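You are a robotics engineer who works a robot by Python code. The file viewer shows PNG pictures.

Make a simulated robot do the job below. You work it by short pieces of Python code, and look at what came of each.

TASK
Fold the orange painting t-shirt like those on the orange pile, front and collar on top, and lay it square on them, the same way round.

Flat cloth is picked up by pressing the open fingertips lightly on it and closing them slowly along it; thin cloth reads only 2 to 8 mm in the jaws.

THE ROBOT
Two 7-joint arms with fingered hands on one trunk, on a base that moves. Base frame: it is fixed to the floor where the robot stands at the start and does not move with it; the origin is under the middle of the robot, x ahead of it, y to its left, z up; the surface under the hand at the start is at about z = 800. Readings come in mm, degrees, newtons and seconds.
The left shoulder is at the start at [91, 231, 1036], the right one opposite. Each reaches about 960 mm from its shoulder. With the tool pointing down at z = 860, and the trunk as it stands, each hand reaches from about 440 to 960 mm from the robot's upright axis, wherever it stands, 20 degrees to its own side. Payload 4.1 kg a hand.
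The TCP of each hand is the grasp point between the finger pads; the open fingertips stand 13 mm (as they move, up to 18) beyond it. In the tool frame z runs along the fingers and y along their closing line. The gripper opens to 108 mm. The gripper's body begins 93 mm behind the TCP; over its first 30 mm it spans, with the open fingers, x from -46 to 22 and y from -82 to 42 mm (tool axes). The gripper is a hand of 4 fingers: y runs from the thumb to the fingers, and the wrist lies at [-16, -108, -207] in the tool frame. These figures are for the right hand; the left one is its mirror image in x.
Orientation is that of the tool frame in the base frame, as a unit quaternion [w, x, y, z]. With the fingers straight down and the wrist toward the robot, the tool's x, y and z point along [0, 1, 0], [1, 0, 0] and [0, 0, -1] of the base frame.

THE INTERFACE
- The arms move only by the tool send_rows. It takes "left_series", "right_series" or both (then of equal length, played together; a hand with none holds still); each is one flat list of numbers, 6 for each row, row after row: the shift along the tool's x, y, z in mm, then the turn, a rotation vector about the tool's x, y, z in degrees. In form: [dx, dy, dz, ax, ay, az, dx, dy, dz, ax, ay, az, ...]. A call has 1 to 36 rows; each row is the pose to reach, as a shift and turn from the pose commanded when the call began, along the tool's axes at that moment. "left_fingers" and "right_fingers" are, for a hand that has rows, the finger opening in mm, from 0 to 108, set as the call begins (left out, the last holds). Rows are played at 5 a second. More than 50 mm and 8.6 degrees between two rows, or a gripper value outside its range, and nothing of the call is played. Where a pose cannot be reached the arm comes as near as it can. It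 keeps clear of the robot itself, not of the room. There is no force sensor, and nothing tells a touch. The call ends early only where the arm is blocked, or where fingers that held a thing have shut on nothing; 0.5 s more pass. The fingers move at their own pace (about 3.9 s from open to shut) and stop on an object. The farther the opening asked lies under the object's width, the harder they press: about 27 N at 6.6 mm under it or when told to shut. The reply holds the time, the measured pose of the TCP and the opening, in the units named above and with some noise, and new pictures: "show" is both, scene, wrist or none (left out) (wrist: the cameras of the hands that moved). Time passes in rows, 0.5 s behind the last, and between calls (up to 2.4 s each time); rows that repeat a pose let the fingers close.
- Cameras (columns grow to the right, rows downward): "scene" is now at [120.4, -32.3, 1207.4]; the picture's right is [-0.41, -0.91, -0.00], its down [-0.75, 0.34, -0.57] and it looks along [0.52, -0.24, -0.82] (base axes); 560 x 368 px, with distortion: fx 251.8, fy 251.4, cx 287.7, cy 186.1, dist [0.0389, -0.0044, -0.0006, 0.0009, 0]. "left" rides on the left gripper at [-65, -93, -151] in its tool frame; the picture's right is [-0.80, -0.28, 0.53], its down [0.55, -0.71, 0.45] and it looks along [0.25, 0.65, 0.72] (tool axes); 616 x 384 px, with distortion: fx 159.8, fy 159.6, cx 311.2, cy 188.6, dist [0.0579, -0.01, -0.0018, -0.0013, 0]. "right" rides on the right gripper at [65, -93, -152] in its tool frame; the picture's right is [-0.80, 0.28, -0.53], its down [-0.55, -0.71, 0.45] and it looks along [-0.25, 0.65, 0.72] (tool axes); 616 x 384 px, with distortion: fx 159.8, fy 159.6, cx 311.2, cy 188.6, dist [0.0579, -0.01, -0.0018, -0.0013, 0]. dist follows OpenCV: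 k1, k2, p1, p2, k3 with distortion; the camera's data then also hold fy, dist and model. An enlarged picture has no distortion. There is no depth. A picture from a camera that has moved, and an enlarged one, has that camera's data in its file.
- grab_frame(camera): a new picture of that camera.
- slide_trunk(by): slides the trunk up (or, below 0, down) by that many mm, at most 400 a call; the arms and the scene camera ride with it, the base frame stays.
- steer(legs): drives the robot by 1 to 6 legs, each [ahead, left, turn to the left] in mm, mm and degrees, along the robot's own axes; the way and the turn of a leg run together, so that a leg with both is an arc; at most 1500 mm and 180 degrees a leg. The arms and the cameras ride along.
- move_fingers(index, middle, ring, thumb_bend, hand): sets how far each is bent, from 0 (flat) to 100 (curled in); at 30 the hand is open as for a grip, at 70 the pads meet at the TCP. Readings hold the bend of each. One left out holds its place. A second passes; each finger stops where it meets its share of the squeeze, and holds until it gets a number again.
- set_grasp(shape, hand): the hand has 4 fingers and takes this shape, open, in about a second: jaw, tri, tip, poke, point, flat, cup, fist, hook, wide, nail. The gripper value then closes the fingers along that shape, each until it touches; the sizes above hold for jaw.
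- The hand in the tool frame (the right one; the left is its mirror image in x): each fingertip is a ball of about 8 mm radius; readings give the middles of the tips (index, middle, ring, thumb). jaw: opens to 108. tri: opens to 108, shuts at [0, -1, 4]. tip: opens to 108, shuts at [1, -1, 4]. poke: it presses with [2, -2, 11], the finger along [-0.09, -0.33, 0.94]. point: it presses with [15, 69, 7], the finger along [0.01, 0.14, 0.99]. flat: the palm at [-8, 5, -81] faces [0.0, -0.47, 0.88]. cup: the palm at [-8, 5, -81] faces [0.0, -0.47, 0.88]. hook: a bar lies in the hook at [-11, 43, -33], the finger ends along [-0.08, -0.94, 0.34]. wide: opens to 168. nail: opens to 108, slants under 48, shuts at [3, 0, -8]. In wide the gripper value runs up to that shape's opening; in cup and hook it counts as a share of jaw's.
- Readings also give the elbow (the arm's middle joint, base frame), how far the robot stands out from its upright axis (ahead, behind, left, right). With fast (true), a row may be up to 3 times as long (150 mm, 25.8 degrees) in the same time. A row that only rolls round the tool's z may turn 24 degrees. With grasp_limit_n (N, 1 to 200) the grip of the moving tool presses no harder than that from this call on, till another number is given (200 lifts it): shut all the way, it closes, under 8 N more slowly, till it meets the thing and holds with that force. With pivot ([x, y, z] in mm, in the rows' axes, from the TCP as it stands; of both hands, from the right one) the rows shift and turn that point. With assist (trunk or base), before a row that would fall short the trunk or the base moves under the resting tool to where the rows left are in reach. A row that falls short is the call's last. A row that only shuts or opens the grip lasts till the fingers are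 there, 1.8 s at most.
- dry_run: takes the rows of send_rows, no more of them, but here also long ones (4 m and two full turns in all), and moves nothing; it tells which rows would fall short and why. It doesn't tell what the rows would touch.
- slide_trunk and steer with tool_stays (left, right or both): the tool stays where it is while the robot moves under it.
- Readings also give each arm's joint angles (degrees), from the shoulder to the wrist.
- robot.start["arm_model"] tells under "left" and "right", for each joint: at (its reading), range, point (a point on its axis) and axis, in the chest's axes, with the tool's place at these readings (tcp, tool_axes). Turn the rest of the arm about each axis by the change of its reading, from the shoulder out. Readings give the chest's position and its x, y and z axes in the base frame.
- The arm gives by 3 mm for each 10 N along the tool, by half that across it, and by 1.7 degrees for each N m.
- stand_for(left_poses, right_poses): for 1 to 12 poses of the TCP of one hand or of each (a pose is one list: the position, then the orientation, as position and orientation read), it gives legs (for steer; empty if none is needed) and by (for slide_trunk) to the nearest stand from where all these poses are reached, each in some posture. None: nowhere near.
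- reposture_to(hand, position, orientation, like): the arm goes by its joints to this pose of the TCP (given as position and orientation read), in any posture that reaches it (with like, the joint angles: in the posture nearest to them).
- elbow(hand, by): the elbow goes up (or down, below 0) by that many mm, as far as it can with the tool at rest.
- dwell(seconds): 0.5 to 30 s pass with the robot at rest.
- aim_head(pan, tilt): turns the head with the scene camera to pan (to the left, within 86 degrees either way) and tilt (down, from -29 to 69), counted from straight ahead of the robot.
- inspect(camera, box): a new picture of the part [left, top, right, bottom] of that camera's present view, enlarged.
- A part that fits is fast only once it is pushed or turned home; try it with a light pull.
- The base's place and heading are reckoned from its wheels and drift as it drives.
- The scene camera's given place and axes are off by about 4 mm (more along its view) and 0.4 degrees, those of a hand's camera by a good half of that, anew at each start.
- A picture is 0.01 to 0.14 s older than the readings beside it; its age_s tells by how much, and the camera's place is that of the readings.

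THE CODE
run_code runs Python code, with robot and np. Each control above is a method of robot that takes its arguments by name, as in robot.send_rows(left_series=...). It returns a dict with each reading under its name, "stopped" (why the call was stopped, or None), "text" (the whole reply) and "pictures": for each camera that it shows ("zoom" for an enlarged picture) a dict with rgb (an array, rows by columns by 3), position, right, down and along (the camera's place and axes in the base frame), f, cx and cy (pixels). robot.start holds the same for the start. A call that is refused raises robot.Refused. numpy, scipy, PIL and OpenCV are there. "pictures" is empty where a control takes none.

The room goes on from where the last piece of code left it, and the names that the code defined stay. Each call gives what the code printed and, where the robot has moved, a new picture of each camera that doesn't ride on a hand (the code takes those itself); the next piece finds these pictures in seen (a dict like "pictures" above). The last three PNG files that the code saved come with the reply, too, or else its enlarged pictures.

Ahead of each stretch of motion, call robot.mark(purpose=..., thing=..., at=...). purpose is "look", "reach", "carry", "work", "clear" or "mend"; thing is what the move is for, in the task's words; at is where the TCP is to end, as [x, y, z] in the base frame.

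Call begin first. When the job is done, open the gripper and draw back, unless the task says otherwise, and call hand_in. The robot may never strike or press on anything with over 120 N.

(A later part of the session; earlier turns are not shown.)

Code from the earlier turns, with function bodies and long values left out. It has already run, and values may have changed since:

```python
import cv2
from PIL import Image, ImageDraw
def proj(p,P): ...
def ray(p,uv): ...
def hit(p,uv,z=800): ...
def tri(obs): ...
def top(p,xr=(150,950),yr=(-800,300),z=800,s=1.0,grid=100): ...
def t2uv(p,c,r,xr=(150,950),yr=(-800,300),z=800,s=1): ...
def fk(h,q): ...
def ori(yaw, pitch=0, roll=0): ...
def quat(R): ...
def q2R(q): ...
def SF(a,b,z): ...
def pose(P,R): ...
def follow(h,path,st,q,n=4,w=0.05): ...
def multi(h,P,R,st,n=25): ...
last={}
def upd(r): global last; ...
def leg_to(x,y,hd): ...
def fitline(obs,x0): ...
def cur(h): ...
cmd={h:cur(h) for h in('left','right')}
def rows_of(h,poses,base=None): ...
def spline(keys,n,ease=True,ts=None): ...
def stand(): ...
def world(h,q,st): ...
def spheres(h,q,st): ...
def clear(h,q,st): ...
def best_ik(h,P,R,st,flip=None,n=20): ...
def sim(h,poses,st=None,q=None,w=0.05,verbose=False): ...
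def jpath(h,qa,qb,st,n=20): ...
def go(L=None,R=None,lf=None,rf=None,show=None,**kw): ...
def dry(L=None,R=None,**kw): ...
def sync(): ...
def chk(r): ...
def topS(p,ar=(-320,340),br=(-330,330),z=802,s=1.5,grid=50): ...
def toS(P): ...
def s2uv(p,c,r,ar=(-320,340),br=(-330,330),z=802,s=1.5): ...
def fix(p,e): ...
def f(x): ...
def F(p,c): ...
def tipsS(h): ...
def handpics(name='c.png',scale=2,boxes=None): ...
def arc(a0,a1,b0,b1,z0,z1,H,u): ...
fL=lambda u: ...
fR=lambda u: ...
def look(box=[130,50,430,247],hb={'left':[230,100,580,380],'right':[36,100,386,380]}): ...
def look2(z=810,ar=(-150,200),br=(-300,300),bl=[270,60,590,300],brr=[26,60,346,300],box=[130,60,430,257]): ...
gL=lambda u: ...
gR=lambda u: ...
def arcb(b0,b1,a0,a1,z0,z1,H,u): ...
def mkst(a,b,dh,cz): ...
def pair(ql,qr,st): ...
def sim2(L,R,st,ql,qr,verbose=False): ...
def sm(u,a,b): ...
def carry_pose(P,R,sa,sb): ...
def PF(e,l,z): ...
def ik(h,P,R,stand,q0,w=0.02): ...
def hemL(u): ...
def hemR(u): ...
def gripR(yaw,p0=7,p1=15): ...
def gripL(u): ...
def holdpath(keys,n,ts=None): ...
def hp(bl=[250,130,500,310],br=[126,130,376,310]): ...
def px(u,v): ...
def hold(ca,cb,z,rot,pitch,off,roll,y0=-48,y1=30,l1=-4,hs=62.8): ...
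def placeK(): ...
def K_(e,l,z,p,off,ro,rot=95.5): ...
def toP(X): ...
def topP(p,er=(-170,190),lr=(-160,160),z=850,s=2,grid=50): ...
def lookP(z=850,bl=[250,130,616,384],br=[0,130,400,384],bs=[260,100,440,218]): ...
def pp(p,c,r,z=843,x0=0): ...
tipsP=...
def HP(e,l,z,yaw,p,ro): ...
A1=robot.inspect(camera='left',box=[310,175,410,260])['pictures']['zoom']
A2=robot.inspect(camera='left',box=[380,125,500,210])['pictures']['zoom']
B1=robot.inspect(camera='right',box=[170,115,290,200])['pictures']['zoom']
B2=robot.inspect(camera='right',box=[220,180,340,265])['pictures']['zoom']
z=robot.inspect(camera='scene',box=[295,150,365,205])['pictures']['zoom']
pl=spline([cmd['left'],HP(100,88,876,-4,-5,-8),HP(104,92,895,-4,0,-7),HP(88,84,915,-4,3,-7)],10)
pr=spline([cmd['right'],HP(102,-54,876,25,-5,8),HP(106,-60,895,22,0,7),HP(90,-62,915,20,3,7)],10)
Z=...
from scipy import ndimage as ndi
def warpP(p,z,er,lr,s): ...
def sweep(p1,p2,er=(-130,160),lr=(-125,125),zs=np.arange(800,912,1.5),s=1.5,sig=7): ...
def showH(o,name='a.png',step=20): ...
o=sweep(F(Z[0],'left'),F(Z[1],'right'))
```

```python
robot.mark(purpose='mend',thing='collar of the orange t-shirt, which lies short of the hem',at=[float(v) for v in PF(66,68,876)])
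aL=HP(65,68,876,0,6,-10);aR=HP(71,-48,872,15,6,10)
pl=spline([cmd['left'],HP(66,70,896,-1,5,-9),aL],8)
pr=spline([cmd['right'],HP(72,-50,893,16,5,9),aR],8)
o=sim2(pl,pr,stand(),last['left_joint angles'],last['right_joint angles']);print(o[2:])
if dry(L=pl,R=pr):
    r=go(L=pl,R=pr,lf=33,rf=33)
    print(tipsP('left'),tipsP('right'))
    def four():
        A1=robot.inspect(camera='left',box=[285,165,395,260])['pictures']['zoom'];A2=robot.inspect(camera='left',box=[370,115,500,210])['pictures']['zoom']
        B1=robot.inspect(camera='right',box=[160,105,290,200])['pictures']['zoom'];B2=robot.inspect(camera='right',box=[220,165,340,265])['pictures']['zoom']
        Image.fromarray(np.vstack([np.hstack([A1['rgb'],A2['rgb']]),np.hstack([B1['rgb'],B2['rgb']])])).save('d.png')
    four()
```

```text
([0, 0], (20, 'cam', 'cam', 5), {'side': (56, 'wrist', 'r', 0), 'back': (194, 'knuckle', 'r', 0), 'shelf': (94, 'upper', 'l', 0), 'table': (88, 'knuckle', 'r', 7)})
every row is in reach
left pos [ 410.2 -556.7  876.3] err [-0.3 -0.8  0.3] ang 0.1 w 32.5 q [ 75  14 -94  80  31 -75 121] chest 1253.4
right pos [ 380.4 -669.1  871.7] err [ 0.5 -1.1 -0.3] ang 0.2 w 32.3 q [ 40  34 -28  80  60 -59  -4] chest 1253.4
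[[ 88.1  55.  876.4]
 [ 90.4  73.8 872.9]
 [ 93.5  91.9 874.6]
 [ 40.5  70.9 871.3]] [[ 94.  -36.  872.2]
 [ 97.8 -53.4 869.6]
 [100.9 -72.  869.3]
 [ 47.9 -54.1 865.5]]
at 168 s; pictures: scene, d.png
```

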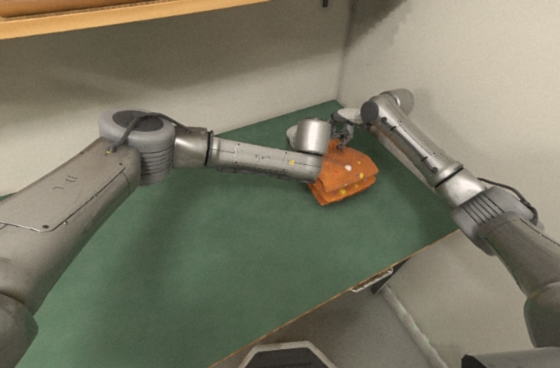

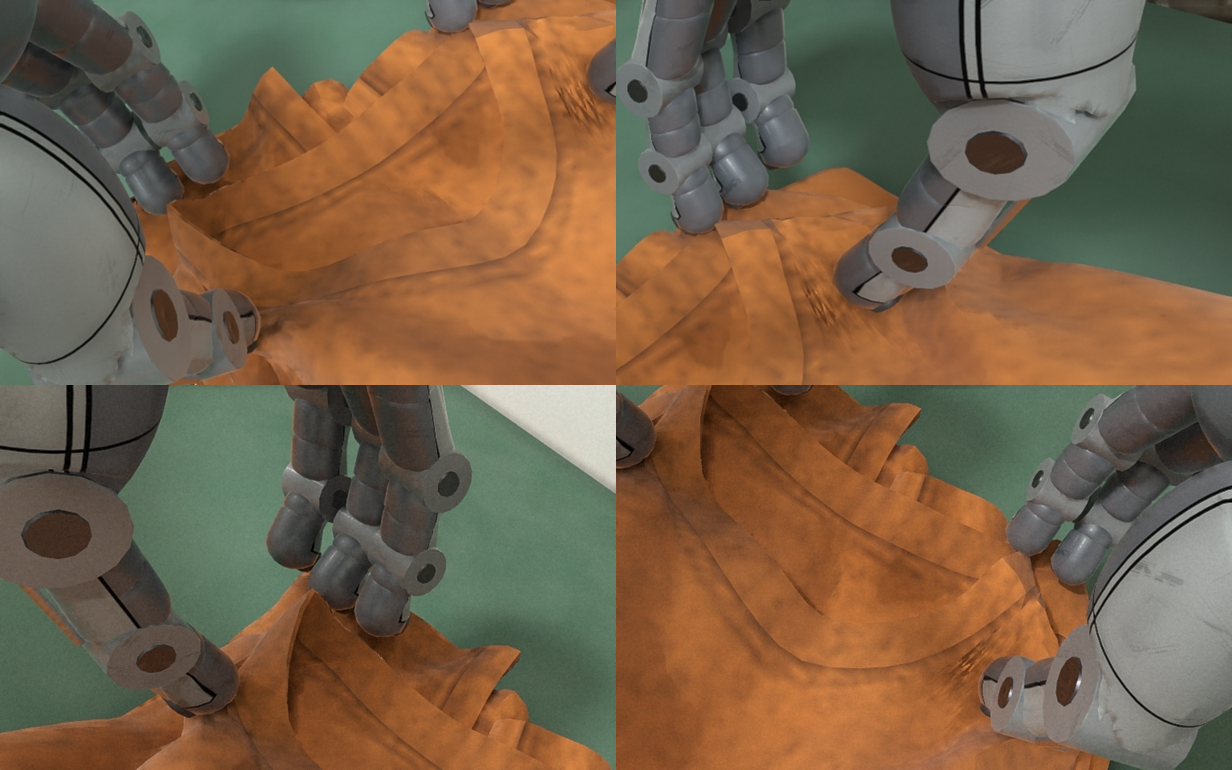

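```python
def four():
    A1=robot.inspect(camera='left',box=[285,165,395,260])['pictures']['zoom'];A2=robot.inspect(camera='left',box=[370,115,500,210])['pictures']['zoom']
    B1=robot.inspect(camera='right',box=[160,105,290,200])['pictures']['zoom'];B2=robot.inspect(camera='right',box=[220,165,340,265])['pictures']['zoom']
    Image.fromarray(np.vstack([np.hstack([A1['rgb'],A2['rgb']]),np.hstack([B1['rgb'],B2['rgb']])])).save('d.png')
    return F(A1,'left'),F(A2,'left'),F(B1,'right'),F(B2,'right')
A1,A2,B1,B2=four()
for nm,o in(('left tip',[(A1,(171,203)),(B1,(313,206))]),('right tip',[(A2,(102,223)),(B2,(396,174))]),('flap corner',[(A1,(273,68)),(B1,(520,265))])):
    X,e=tri(o);print(nm,toP(X).round(1),np.round(e,1))
zl=robot.inspect(camera='left',box=[280,130,520,330])['pictures']['zoom'];zr=robot.inspect(camera='right',box=[100,110,356,330])['pictures']['zoom']
o=sweep(F(zl,'left'),F(zr,'right'),er=(0,140),lr=(-110,110),s=2,sig=6);showH(o,step=10)
```

```text
left tip [ 76.1  70.8 882.1] [0.3 0.3]
right tip [ 85.  -34.2 868.8] [1.2 1.2]
flap corner [116.4  22.6 868.6] [1. 1.]
e\l    90   75   60   45   30   15    0  -15  -30  -45  -60  -75  -90
 120    .  900  899  852  825  840  807  812  807    .  867    .    .
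 110  906  878    .  888  828  869  812  815    .  891  881  860  803
 100    .    .  837  906  864  866  902  840  836  870  903  869  843
  90  846  879  873  852  861  842  845  866  867  873  857  855    .
  80  896  882  872  863  861  866  869  864  869  911  866    .  881
  70  890    .  906  860  860  861  867  863  860  867    .  819  831
  60    .    .  867  860  860  857  858  858  858  863  855    .  882
  50  846    .  869  863  861  860  855  858  857  801    .  899    .
  40    .  903    .  867  867  864  857  858  858  854  899  875  894
  30  888  863  867  873  872  867  860  858  860  860  890  860    .
  20    .  902  872  882  875  870  863  861  863    .  911  911    .
  10  869  852  873  885  881  873  866  864  869  879  879    .  869
at 172 s; pictures: d.png, a.png
```

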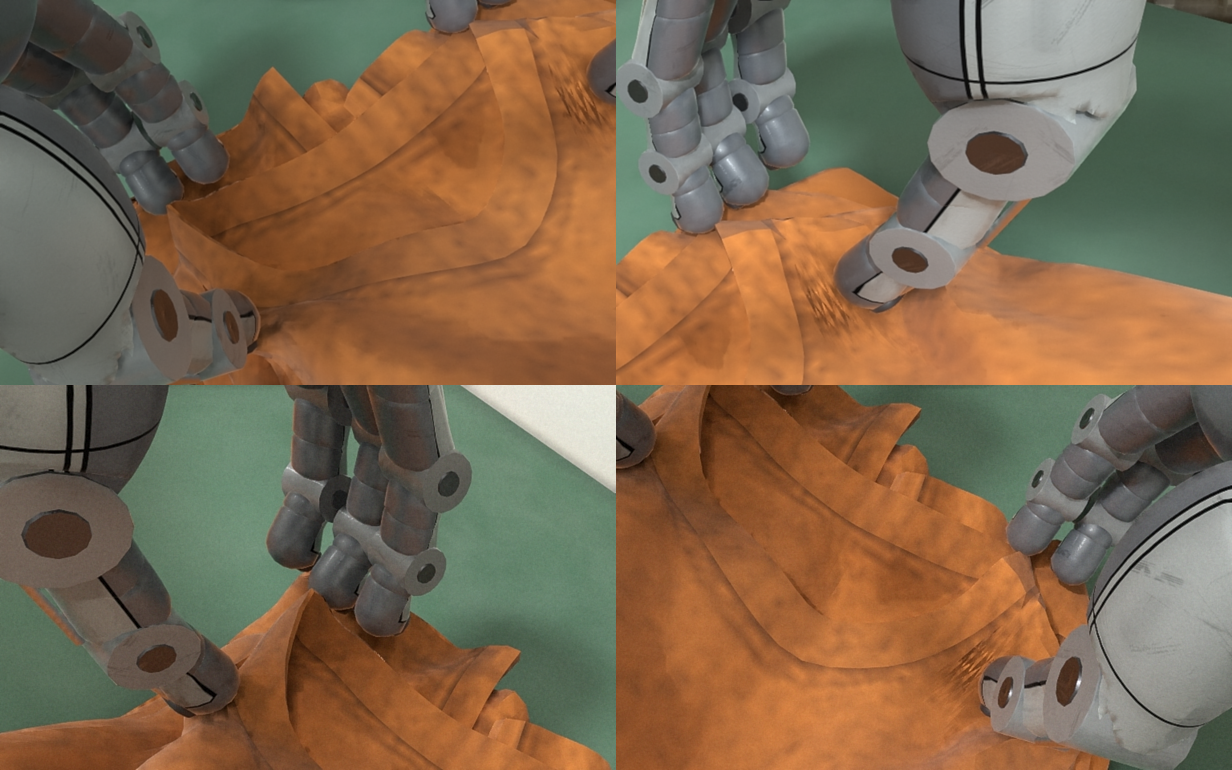

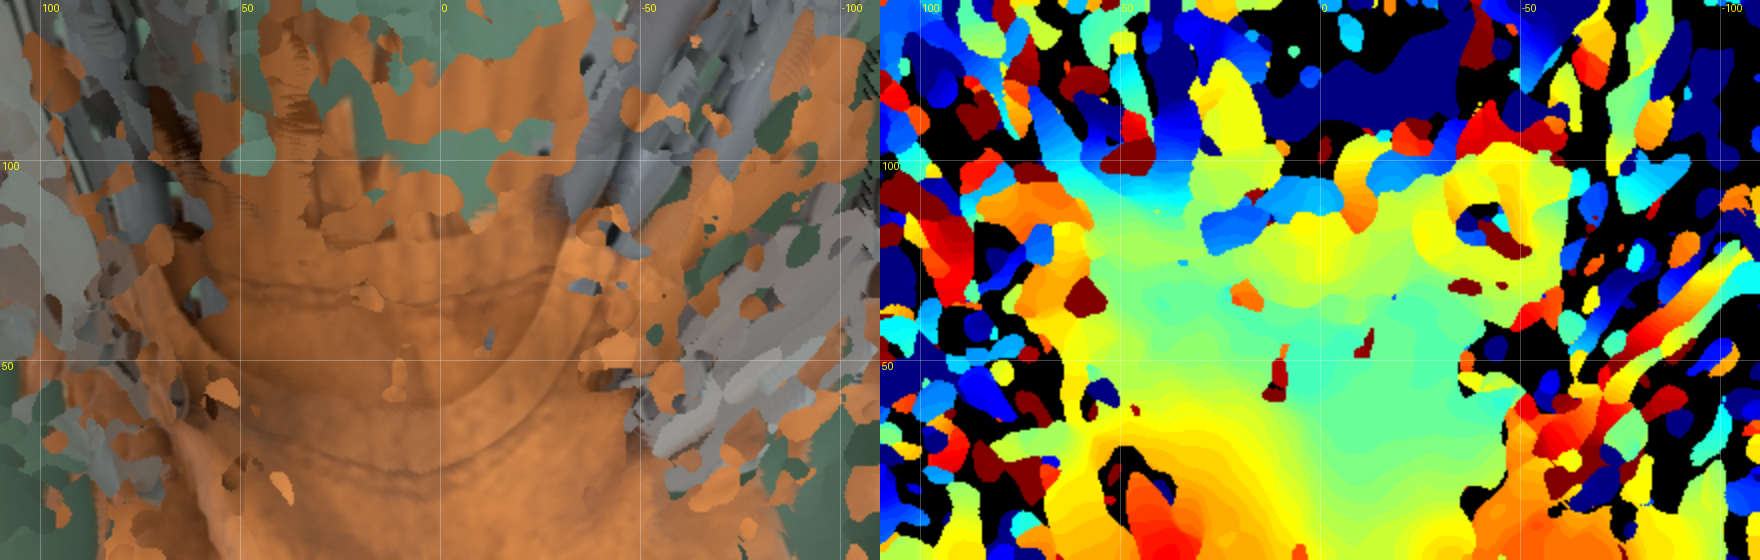

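```python
pl=[HP(65+4*min(1,(i+1)/6),68,876-1.5*min(1,(i+1)/3),0,6,-10) for i in range(9)]
pr=[HP(71+4*min(1,(i+1)/6),-47,872-6.5*min(1,(i+1)/2),15,6-2*min(1,(i+1)/2),10) for i in range(9)]
pl+=spline([pl[-1],HP(76,66,890,0,4,-10)],4);pr+=spline([pr[-1],HP(82,-48,884,15,3,10)],4)
if dry(L=pl,R=pr):
    r=go(L=pl,R=pr,lf=0,rf=0)
    print(last['left_bend'],last['right_bend'],tipsP('left'),tipsP('right'))
    four()
    z=robot.inspect(camera='scene',box=[280,125,400,215])['pictures']['zoom'];Image.fromarray(z['rgb']).resize((1120,738),Image.LANCZOS).save('c.png')
```

```text
every row is in reach
left pos [ 419.6 -561.8  890.4] err [-0.7 -0.5  0.4] ang 0.3 w 0.0 q [ 76  14 -92  80  34 -74 118] chest 1253.4
right pos [ 390.5 -671.9  883.7] err [ 0.1 -0.5 -0.3] ang 0.3 w 0.0 q [ 44  34 -29  77  61 -62  -3] chest 1253.4
[71.0, 70.0, 72.0, 70.0] [69.0, 71.0, 72.0, 70.0] [[ 76.6  55.9 888.8]
 [ 81.3  70.5 883.3]
 [ 78.   92.5 885.4]
 [ 69.8  64.4 886.4]] [[ 83.1 -38.9 880.6]
 [ 84.5 -58.6 877.5]
 [ 87.2 -75.3 878.2]
 [ 72.4 -48.8 879.5]]
at 176 s; pictures: scene, d.png, c.png
```

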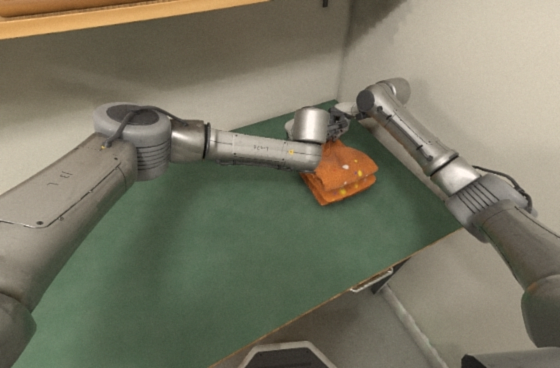

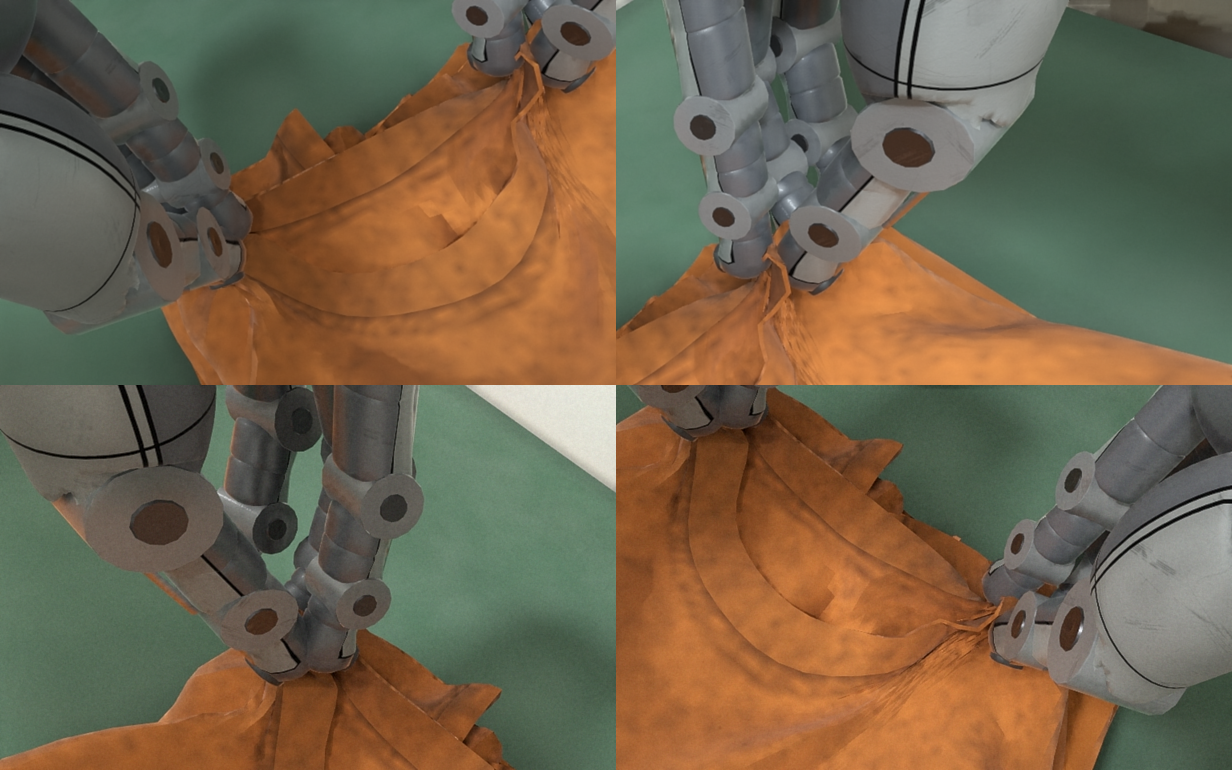

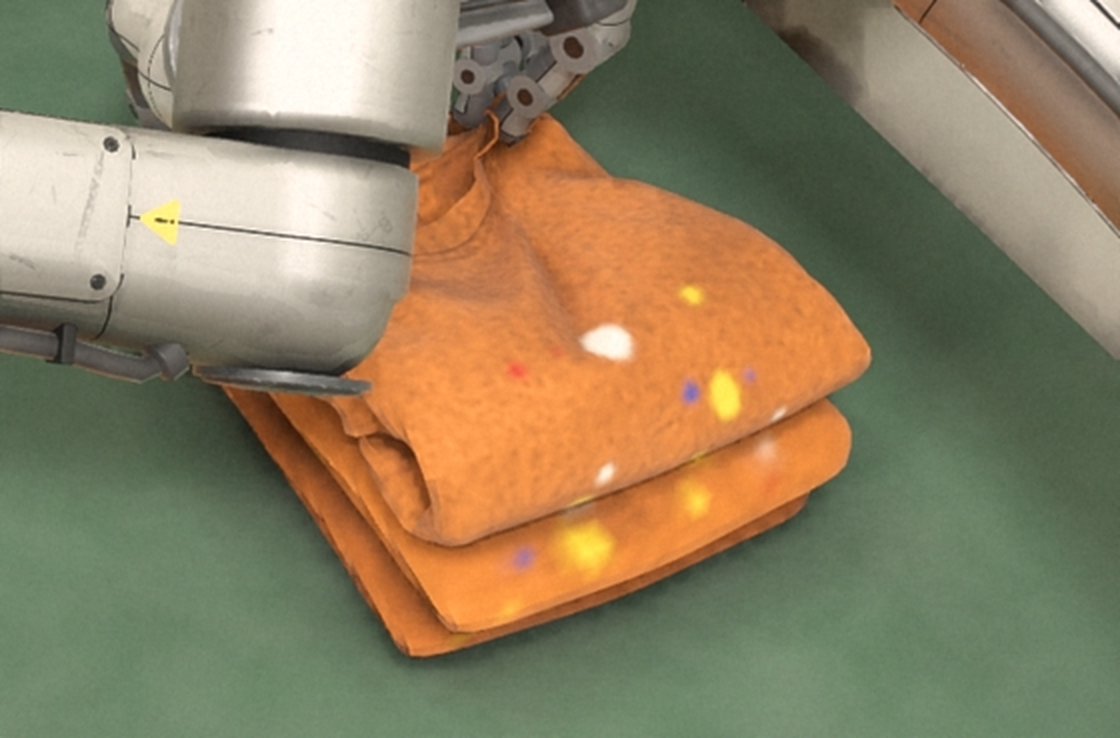

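```python
pl=spline([cmd['left'],HP(105,59,895,0,-2,-11),HP(140,54,890,0,-10,-12)],12)
pr=spline([cmd['right'],HP(108,-53,892,17,-3,11),HP(141,-57,888,20,-10,12)],12)
o=sim2(pl,pr,stand(),last['left_joint angles'],last['right_joint angles']);print(o[2:])
if dry(L=pl,R=pr):
    r=go(L=pl,R=pr)
    Z=lookP(z=860)
    z=robot.inspect(camera='scene',box=[275,120,400,215])['pictures']['zoom'];Image.fromarray(z['rgb']).resize((1120,738),Image.LANCZOS).save('c.png')
```

```text
([0, 7], (16, 'cam', 'cam', 0), {'side': (57, 'wrist', 'r', 8), 'back': (131, 'knuckle', 'r', 11), 'shelf': (75, 'wrist', 'r', 11), 'table': (96, 'knuckle', 'r', 10)})
right hand would fall short: row 12 (row 12: the arm is stretched; short by 4.0 mm and 1.0 degrees; the last pose is in reach with the trunk moved by -50.0 mm; with assist the robot looks for a place from which the rows are in reach)
at 176 s; pictures: scene
```

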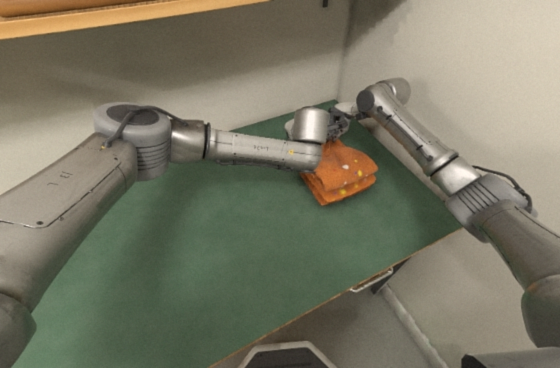

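```python
pl=spline([cmd['left'],HP(105,59,895,0,2,-11),HP(140,54,890,0,0,-11)],12)
pr=spline([cmd['right'],HP(108,-53,892,17,2,11),HP(141,-57,888,19,1,11)],12)
o=sim2(pl,pr,stand(),last['left_joint angles'],last['right_joint angles']);print(o[2:])
if dry(L=pl,R=pr):
    r=go(L=pl,R=pr)
    Z=lookP(z=860)
    z=robot.inspect(camera='scene',box=[275,120,400,215])['pictures']['zoom'];Image.fromarray(z['rgb']).resize((1120,738),Image.LANCZOS).save('c.png')
```

```text
([0, 0], (17, 'cam', 'cam', 0), {'side': (49, 'wrist', 'r', 10), 'back': (137, 'knuckle', 'r', 11), 'shelf': (113, 'wrist', 'r', 11), 'table': (100, 'knuckle', 'r', 0)})
every row is in reach
left pos [ 477.1 -592.8  889.8] err [-0.2 -0.1 -0.2] ang 0.3 w 0.0 q [ 77  12 -90  64  42 -63 107] chest 1251.9
right pos [ 443.2 -699.2  887.5] err [-0.4 -0.8 -0.5] ang 0.2 w 0.0 q [ 57  27 -30  52  69 -62 -18] chest 1251.9
at 182 s; pictures: scene, b.png, a.png, c.png
```

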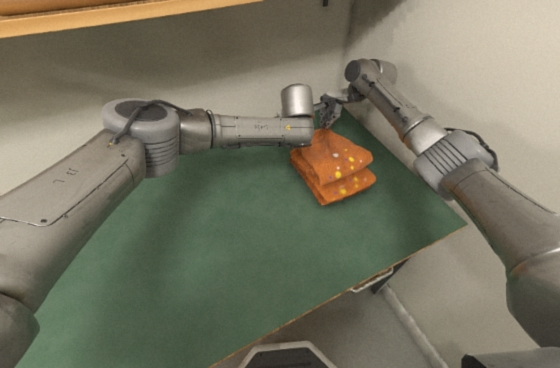

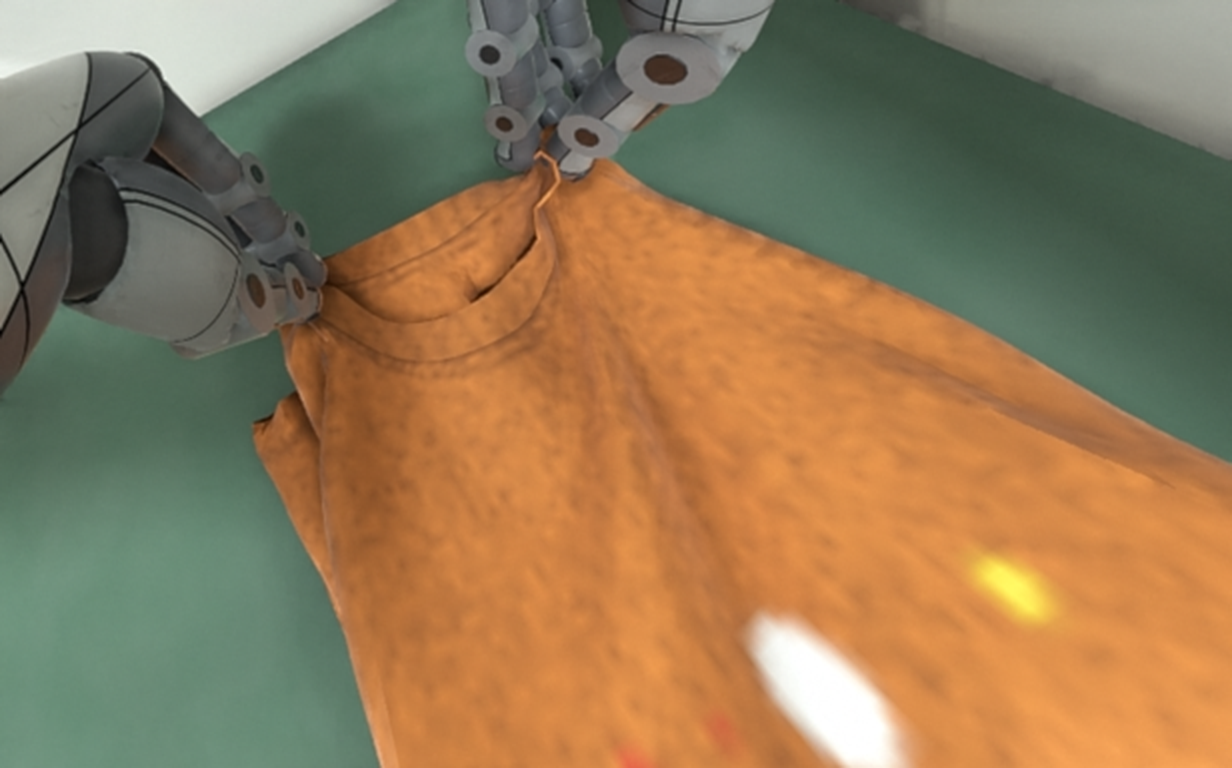

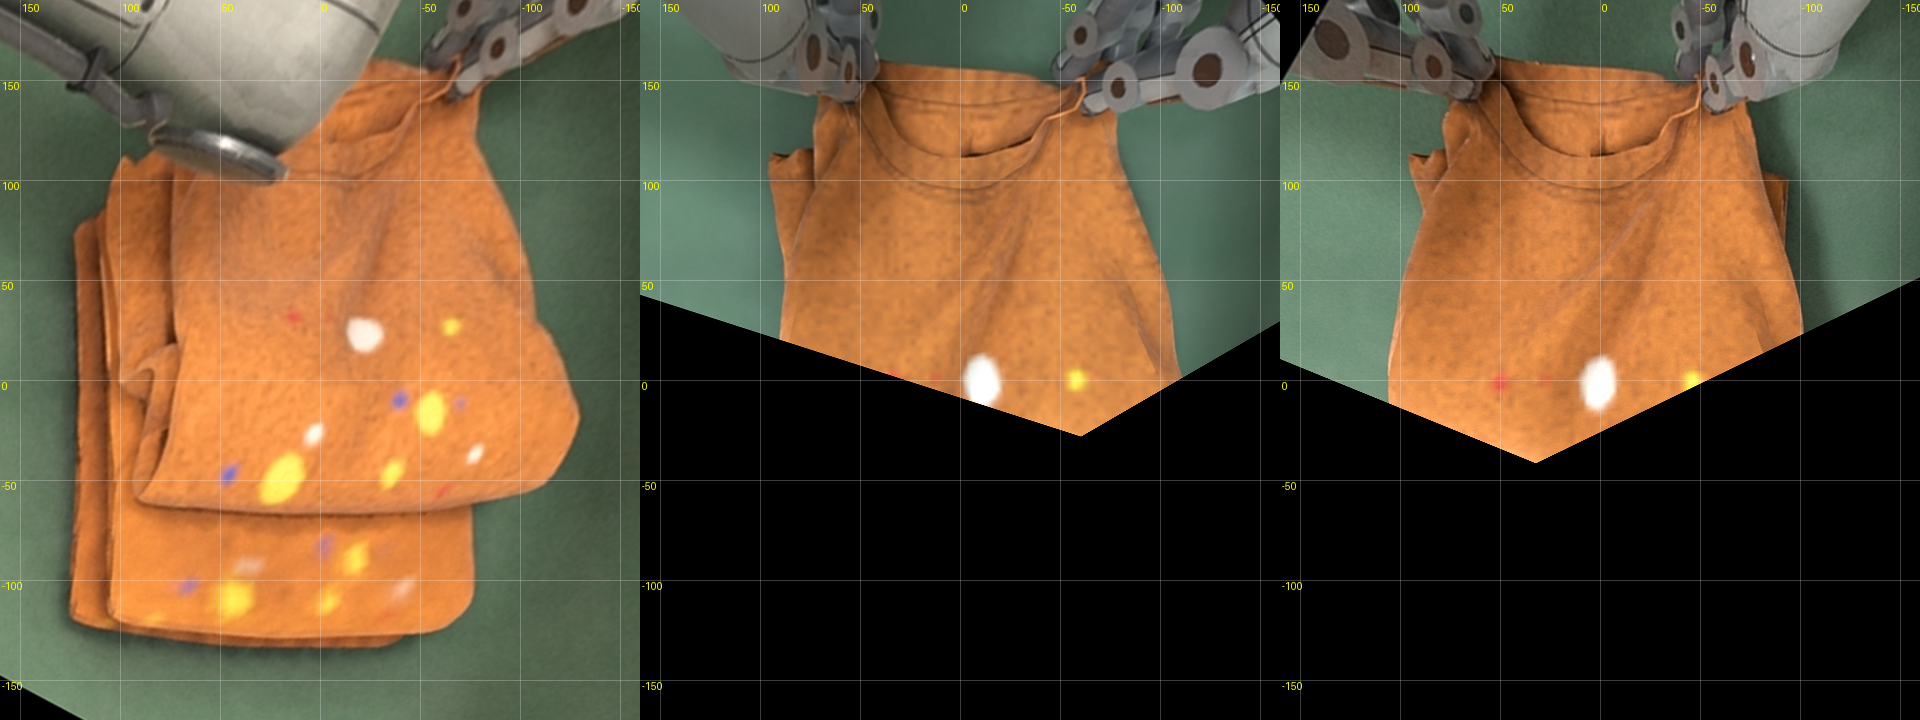

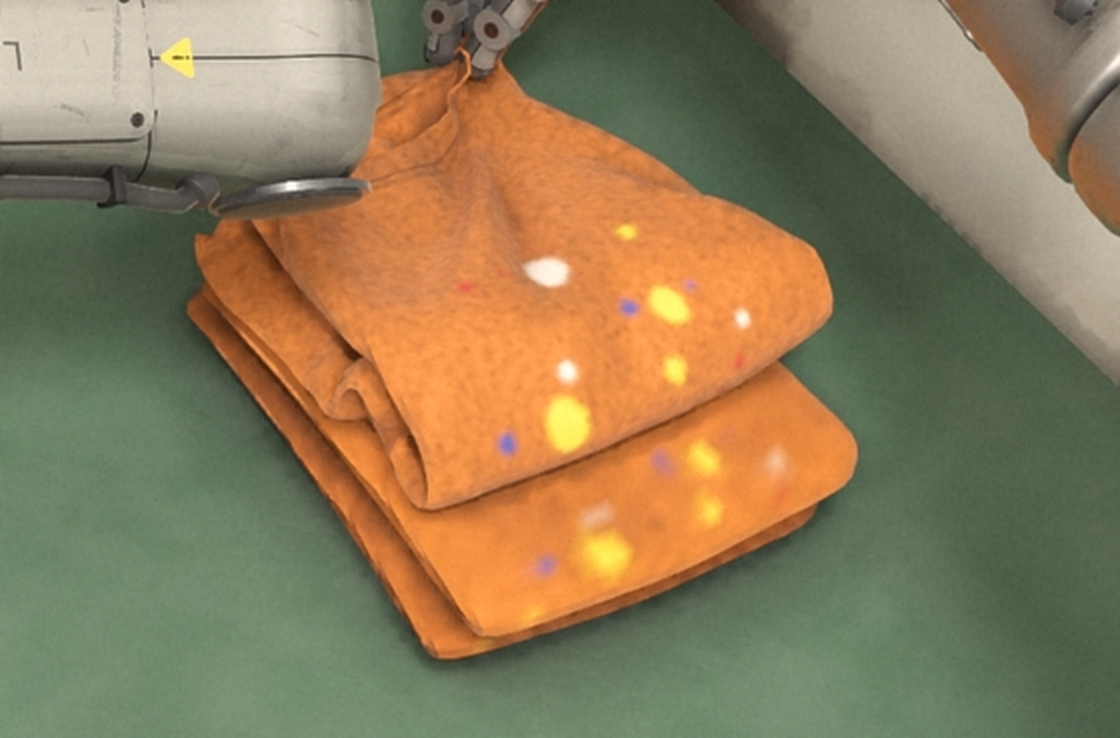

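```python
pl=spline([cmd['left'],HP(168,54,886,0,6,-12),HP(194,54,878,0,11,-12)],11)
pr=spline([cmd['right'],HP(168,-57,884,17,7,9),HP(194,-57,876,16,12,8)],11)
o=sim2(pl,pr,stand(),last['left_joint angles'],last['right_joint angles']);print(o)
if dry(L=pl,R=pr):
    r=go(L=pl,R=pr)
    Z=lookP(z=860)
    z=robot.inspect(camera='scene',box=[275,120,400,215])['pictures']['zoom'];Image.fromarray(z['rgb']).resize((1120,738),Image.LANCZOS).save('c.png')
```

```text
(array([ 74.96023878,   8.94405051, -94.73655353,  52.0656764 ,
        31.66259412, -54.58535102, 111.01605163]), array([ 61.28768602,  20.43383358, -27.83125093,  34.97329503,
        73.14481343, -47.48382386, -31.53493172]), [0, 0], (21, 'cam', 'cam', 8), {'side': (49, 'wrist', 'r', 0), 'back': (95, 'knuckle', 'r', 10), 'shelf': (114, 'wrist', 'r', 0), 'table': (95, 'knuckle', 'l', 10)})
every row is in reach
left pos [ 529.  -610.4  877.6] err [ 0.4 -0.9 -0.4] ang 0.3 w 0.0 q [ 76  10 -95  54  31 -56 112] chest 1251.8
right pos [ 494.7 -716.8  875.4] err [ 0.7 -1.8 -0.6] ang 0.3 w 0.0 q [ 60  22 -28  40  71 -48 -28] chest 1251.8
at 185 s; pictures: scene, b.png, a.png, c.png
```

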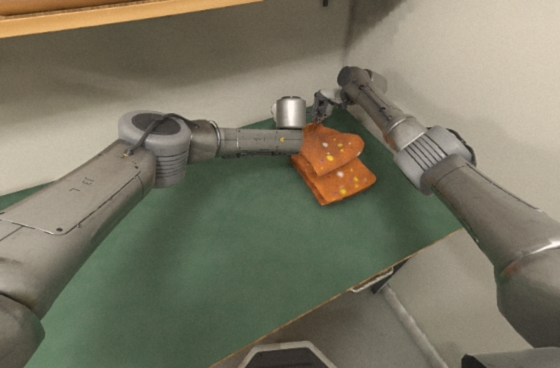

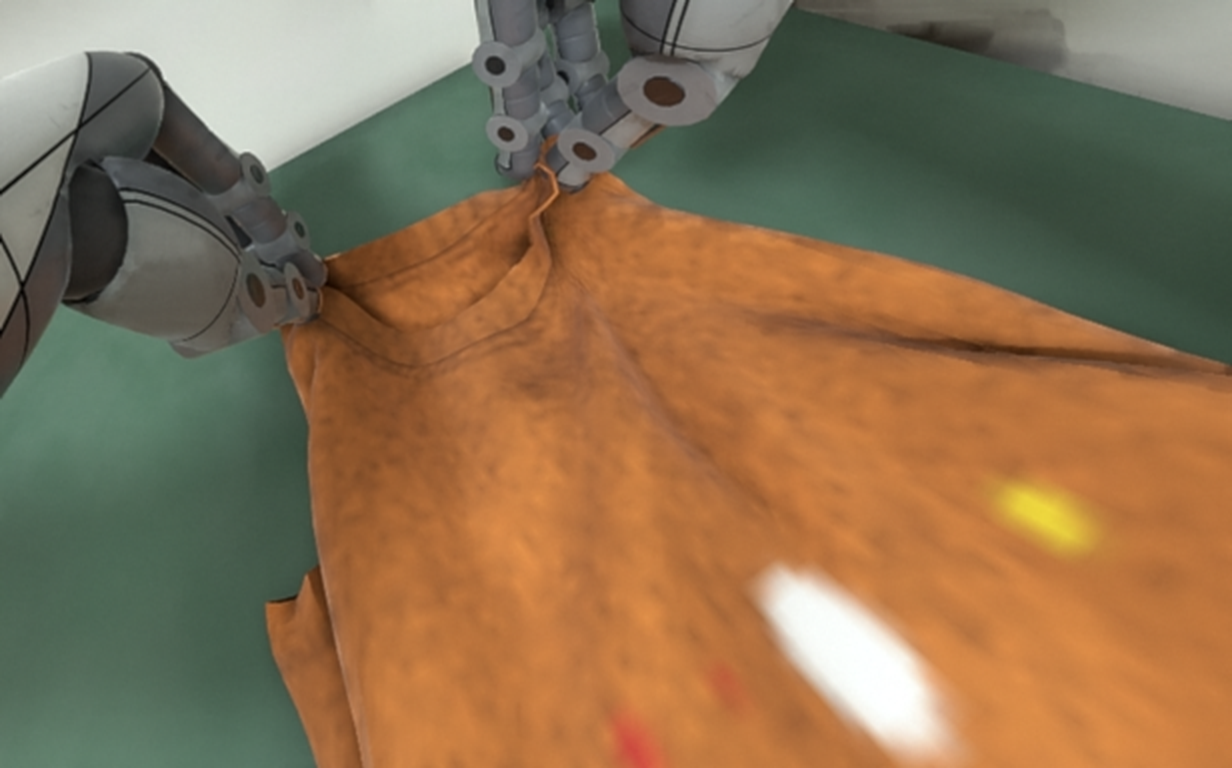

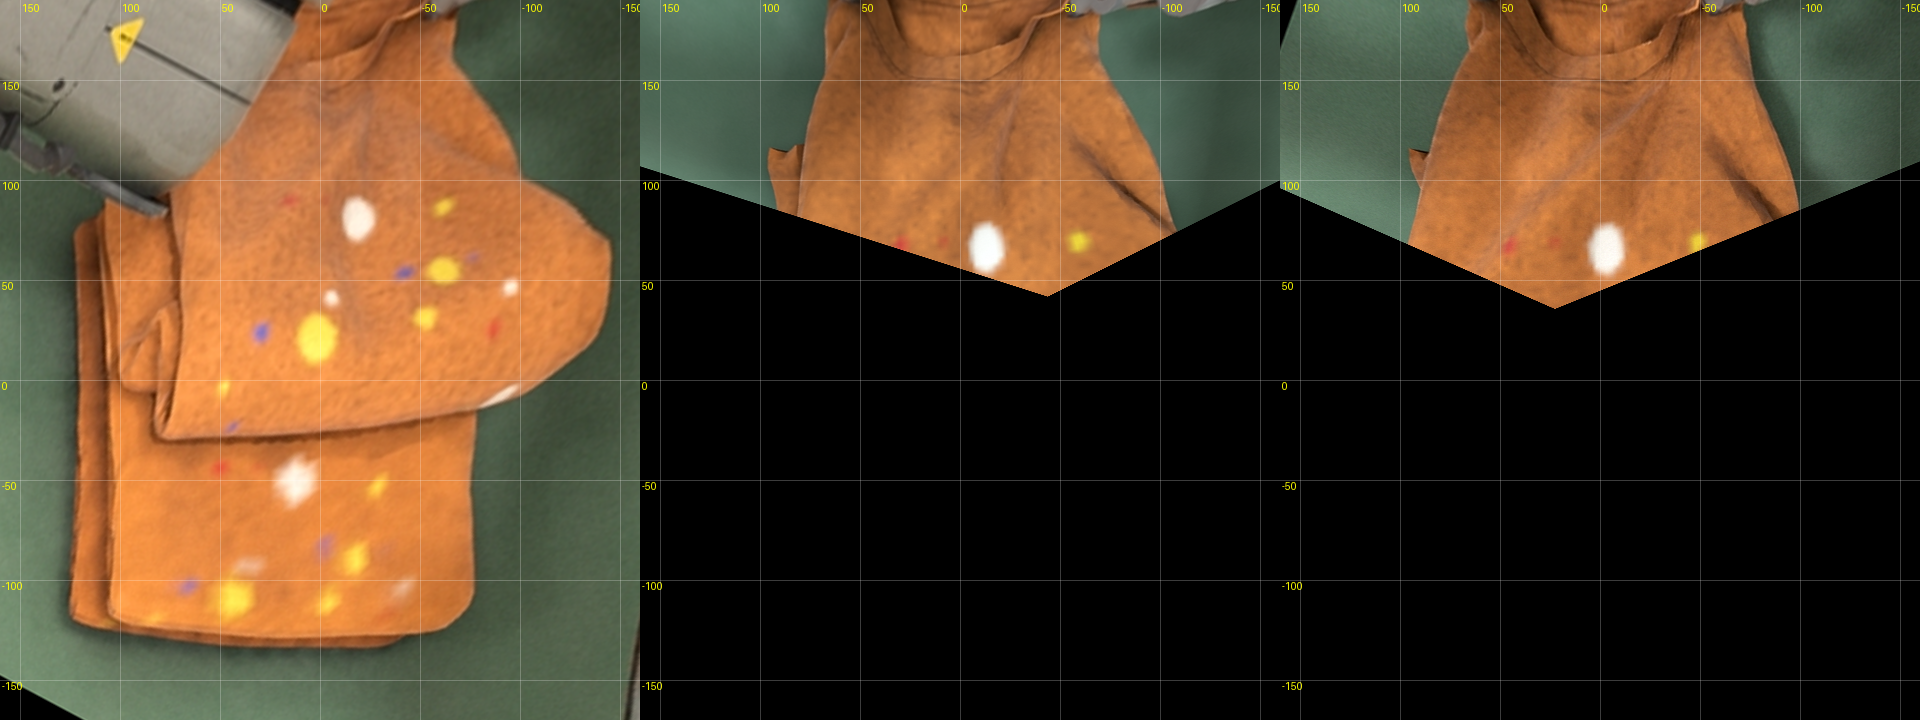

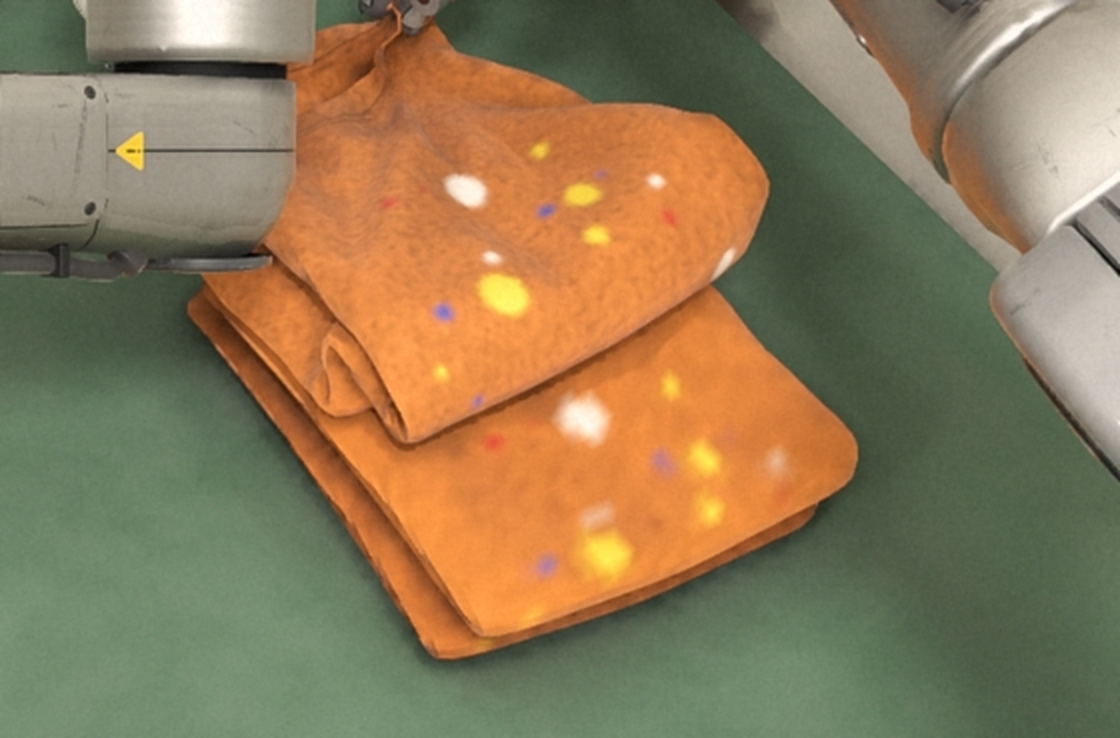

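```python
def Bpose(e,z,p=35,yl=-9,yr=19,ll=60,lr=-66,ro=0):return HP(e,ll,z,yl,p,-ro),HP(e,lr,z,yr,p,ro)
rel_l=[cmd['left'],HP(190,54,858,0,10,-12),HP(196,55,858,0,10,-12),HP(196,56,900,0,12,-10)]
rel_r=[cmd['right'],HP(190,-57,856,16,11,8),HP(196,-58,856,16,11,8),HP(196,-59,900,16,12,7)]
for p,yl,yr in((35,-9,19),(35,-14,14),(25,-14,14),(45,-14,12)):
    ks=[Bpose(80,945,20,yl,yr),Bpose(-70,925,p,yl,yr),Bpose(-60,870,p,yl,yr),Bpose(-20,864,p,yl,yr),Bpose(-70,890,p,yl,yr),Bpose(-112,852,p,yl,yr),Bpose(-160,880,p,yl,yr)]
    pl=spline(rel_l+[k[0] for k in ks],24);pr=spline(rel_r+[k[1] for k in ks],24)
    for da,db in((0,0),(-60,30),(-60,60)):
        st=stand();d=SF(da,db,0)-SF(0,0,0);st[0]+=d[0];st[1]+=d[1]
        i0=0 if da==0 else 8
        o=sim2(pl[i0:],pr[i0:],st,last['left_joint angles'],last['right_joint angles']);print((p,yl,yr),(da,db),o[2],o[3],o[4]['side'],o[4]['table'],o[4]['shelf'][0],o[0].round(),o[1].round())
```

```text
(35, -9, 19) (0, 0) [0, 3] (15, 'cam', 'cam', 4) (46, 'wrist', 'r', 22) (76, 'knuckle', 'l', 1) 99 [  92.  -15. -122.   92.   39. -107.  153.] [ -5.  59. -19. 119.  67. -15. -16.]
(35, -9, 19) (-60, 30) [0, 0] (19, 'cam', 'cam', 0) (46, 'wrist', 'r', 14) (76, 'knuckle', 'l', 12) 173 [  71.   -8. -106.   77.    9. -104.  125.] [  3.  43.  -6. 108.  77. -35. -33.]
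(35, -9, 19) (-60, 60) [0, 0] (19, 'cam', 'cam', 0) (46, 'wrist', 'r', 14) (76, 'knuckle', 'l', 12) 195 [  68.  -13. -102.   68.    5. -100.  120.] [  4.  44.  -3. 104.  84. -38. -40.]
(35, -14, 14) (0, 0) [0, 3] (15, 'cam', 'cam', 4) (61, 'wrist', 'r', 0) (76, 'knuckle', 'l', 1) 93 [  92.  -12. -123.   95.   33. -105.  152.] [ -7.  53. -17. 120.  49. -17.  -2.]
(35, -14, 14) (-60, 30) [0, 0] (19, 'cam', 'cam', 0) (68, 'wrist', 'r', 13) (76, 'knuckle', 'l', 12) 164 [  69.   -6. -105.   80.    3. -101.  122.] [  1.  41.  -7. 111.  65. -33. -23.]
(35, -14, 14) (-60, 60) [0, 0] (19, 'cam', 'cam', 0) (68, 'wrist', 'r', 13) (76, 'knuckle', 'l', 12) 183 [  68.  -10. -103.   72.    2.  -97.  119.] [  3.  44.  -5. 107.  73. -33. -29.]
(25, -14, 14) (0, 0) [0, 3] (15, 'cam', 'cam', 4) (61, 'wrist', 'r', 0) (76, 'knuckle', 'l', 1) 93 [  92.   -8. -117.   98.   36.  -98.  147.] [ -3.  54. -17. 122.  46. -31.   4.]
(25, -14, 14) (-60, 30) [0, 0] (19, 'cam', 'cam', 0) (72, 'wrist', 'r', 15) (76, 'knuckle', 'l', 12) 163 [  76.   -3. -105.   85.   18.  -96.  126.] [  5.  42.  -9. 112.  56. -44. -12.]
(25, -14, 14) (-60, 60) [0, 0] (19, 'cam', 'cam', 0) (72, 'wrist', 'r', 15) (76, 'knuckle', 'l', 12) 182 [  74.   -8. -102.   77.   16.  -94.  121.] [  6.  45.  -8. 108.  62. -42. -17.]
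(45, -14, 12) (0, 0) [0, 3] (13, 'cam', 'cam', 5) (61, 'wrist', 'r', 0) (63, 'hand', 'l', 20) 93 [  43.   -8.  -94.   77.  -37. -103.  102.] [-10.  52. -20. 116.  45.  -2.  -2.]
(45, -14, 12) (-60, 30) [0, 0] (15, 'cam', 'cam', 0) (74, 'wrist', 'r', 14) (63, 'hand', 'l', 12) 164 [ 53.  -8. -96.  70. -26. -98. 110.] [ -1.  41.  -7. 109.  78. -21. -37.]
(45, -14, 12) (-60, 60) [0, 0] (15, 'cam', 'cam', 0) (74, 'wrist', 'r', 14) (63, 'hand', 'l', 12) 183 [  58.  -12. -100.   64.  -17.  -97.  115.] [ -0.  39.  -1. 105.  87. -27. -46.]
at 185 s; pictures: none, as the robot has not moved
```

```python
pl=spline([cmd['left'],HP(190,54,860,0,10,-12)],4);pr=spline([cmd['right'],HP(190,-57,858,16,11,8)],4)
r=go(L=pl,R=pr)
pl=spline([cmd['left'],HP(196,55,860,0,10,-12),HP(197,56,872,0,11,-11),HP(190,57,915,-2,13,-9)],12,ease=False,ts=[0,0.45,0.7,1])
pr=spline([cmd['right'],HP(196,-58,858,16,11,8),HP(197,-59,870,16,12,8),HP(190,-60,915,16,13,7)],12,ease=False,ts=[0,0.45,0.7,1])
kb=[Bpose(80,950,20,-10,15,ro=4),Bpose(-50,935,32,-14,14)]
pl+=spline([pl[-1]]+[k[0] for k in kb],12);pr+=spline([pr[-1]]+[k[1] for k in kb],12)
o=sim2(pl,pr,stand(),last['left_joint angles'],last['right_joint angles']);print(o)
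kk=[Bpose(-60,870,32,-14,14),Bpose(-20,864,32,-14,14),Bpose(-70,890,32,-14,14),Bpose(-112,852,32,-14,14),Bpose(-160,880,32,-14,14)]
ok=dry(L=pl+[k[0] for k in kk],R=pr+[k[1] for k in kk])
if dry(L=pl,R=pr):
    r=go(L=pl,R=pr,lf=36,rf=36)
    for h in('left','right'):print(clear(h,last[h+'_joint angles'],stand()))
    Z=lookP(z=865,bl=[250,100,560,340],br=[56,100,376,340])
```

```text
left pos [ 524.8 -609.8  860. ] err [-0.  -1.5  0. ] ang 0.2 w 0.0 q [ 74   8 -95  52  31 -54 112] chest 1251.8
right pos [ 491.4 -715.5  856.8] err [ 1.2 -1.8 -1.2] ang 0.1 w 0.0 q [ 60  20 -28  36  72 -48 -31] chest 1251.8
(array([  86.81252628,    4.82591623, -111.46250259,   96.22056531,
         20.63851832,  -97.81264016,  133.74525316]), array([ 13.19714542,  51.81292153, -25.17425973, 113.08485952,
        41.91892265, -28.16492279,  11.78324425]), [0, 2], (20, 'cam', 'cam', 0), {'side': (50, 'upper', 'r', 19), 'back': (92, 'knuckle', 'r', 7), 'shelf': (94, 'upper', 'l', 16), 'table': (77, 'knuckle', 'l', 0)})
every row is in reach
every row is in reach
left pos [ 298.5 -527.8  934.4] err [-0.2 -0.2 -0.6] ang 0.3 w 36.3 q [  79    6 -104   95   12 -101  125] chest 1251.8
right pos [ 259.  -647.2  935.2] err [-0.4  0.1  0.2] ang 0.1 w 36.3 q [ 10  42 -14 115  48 -39  -2] chest 1251.8
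{'side': (275, 'cam'), 'back': (358, 'upper'), 'shelf': (139, 'upper'), 'table': (164, 'knuckle')}
{'side': (73, 'wrist'), 'back': (366, 'knuckle'), 'shelf': (273, 'knuckle'), 'table': (166, 'knuckle')}
at 193 s; pictures: scene, b.png, c.png, a.png
```

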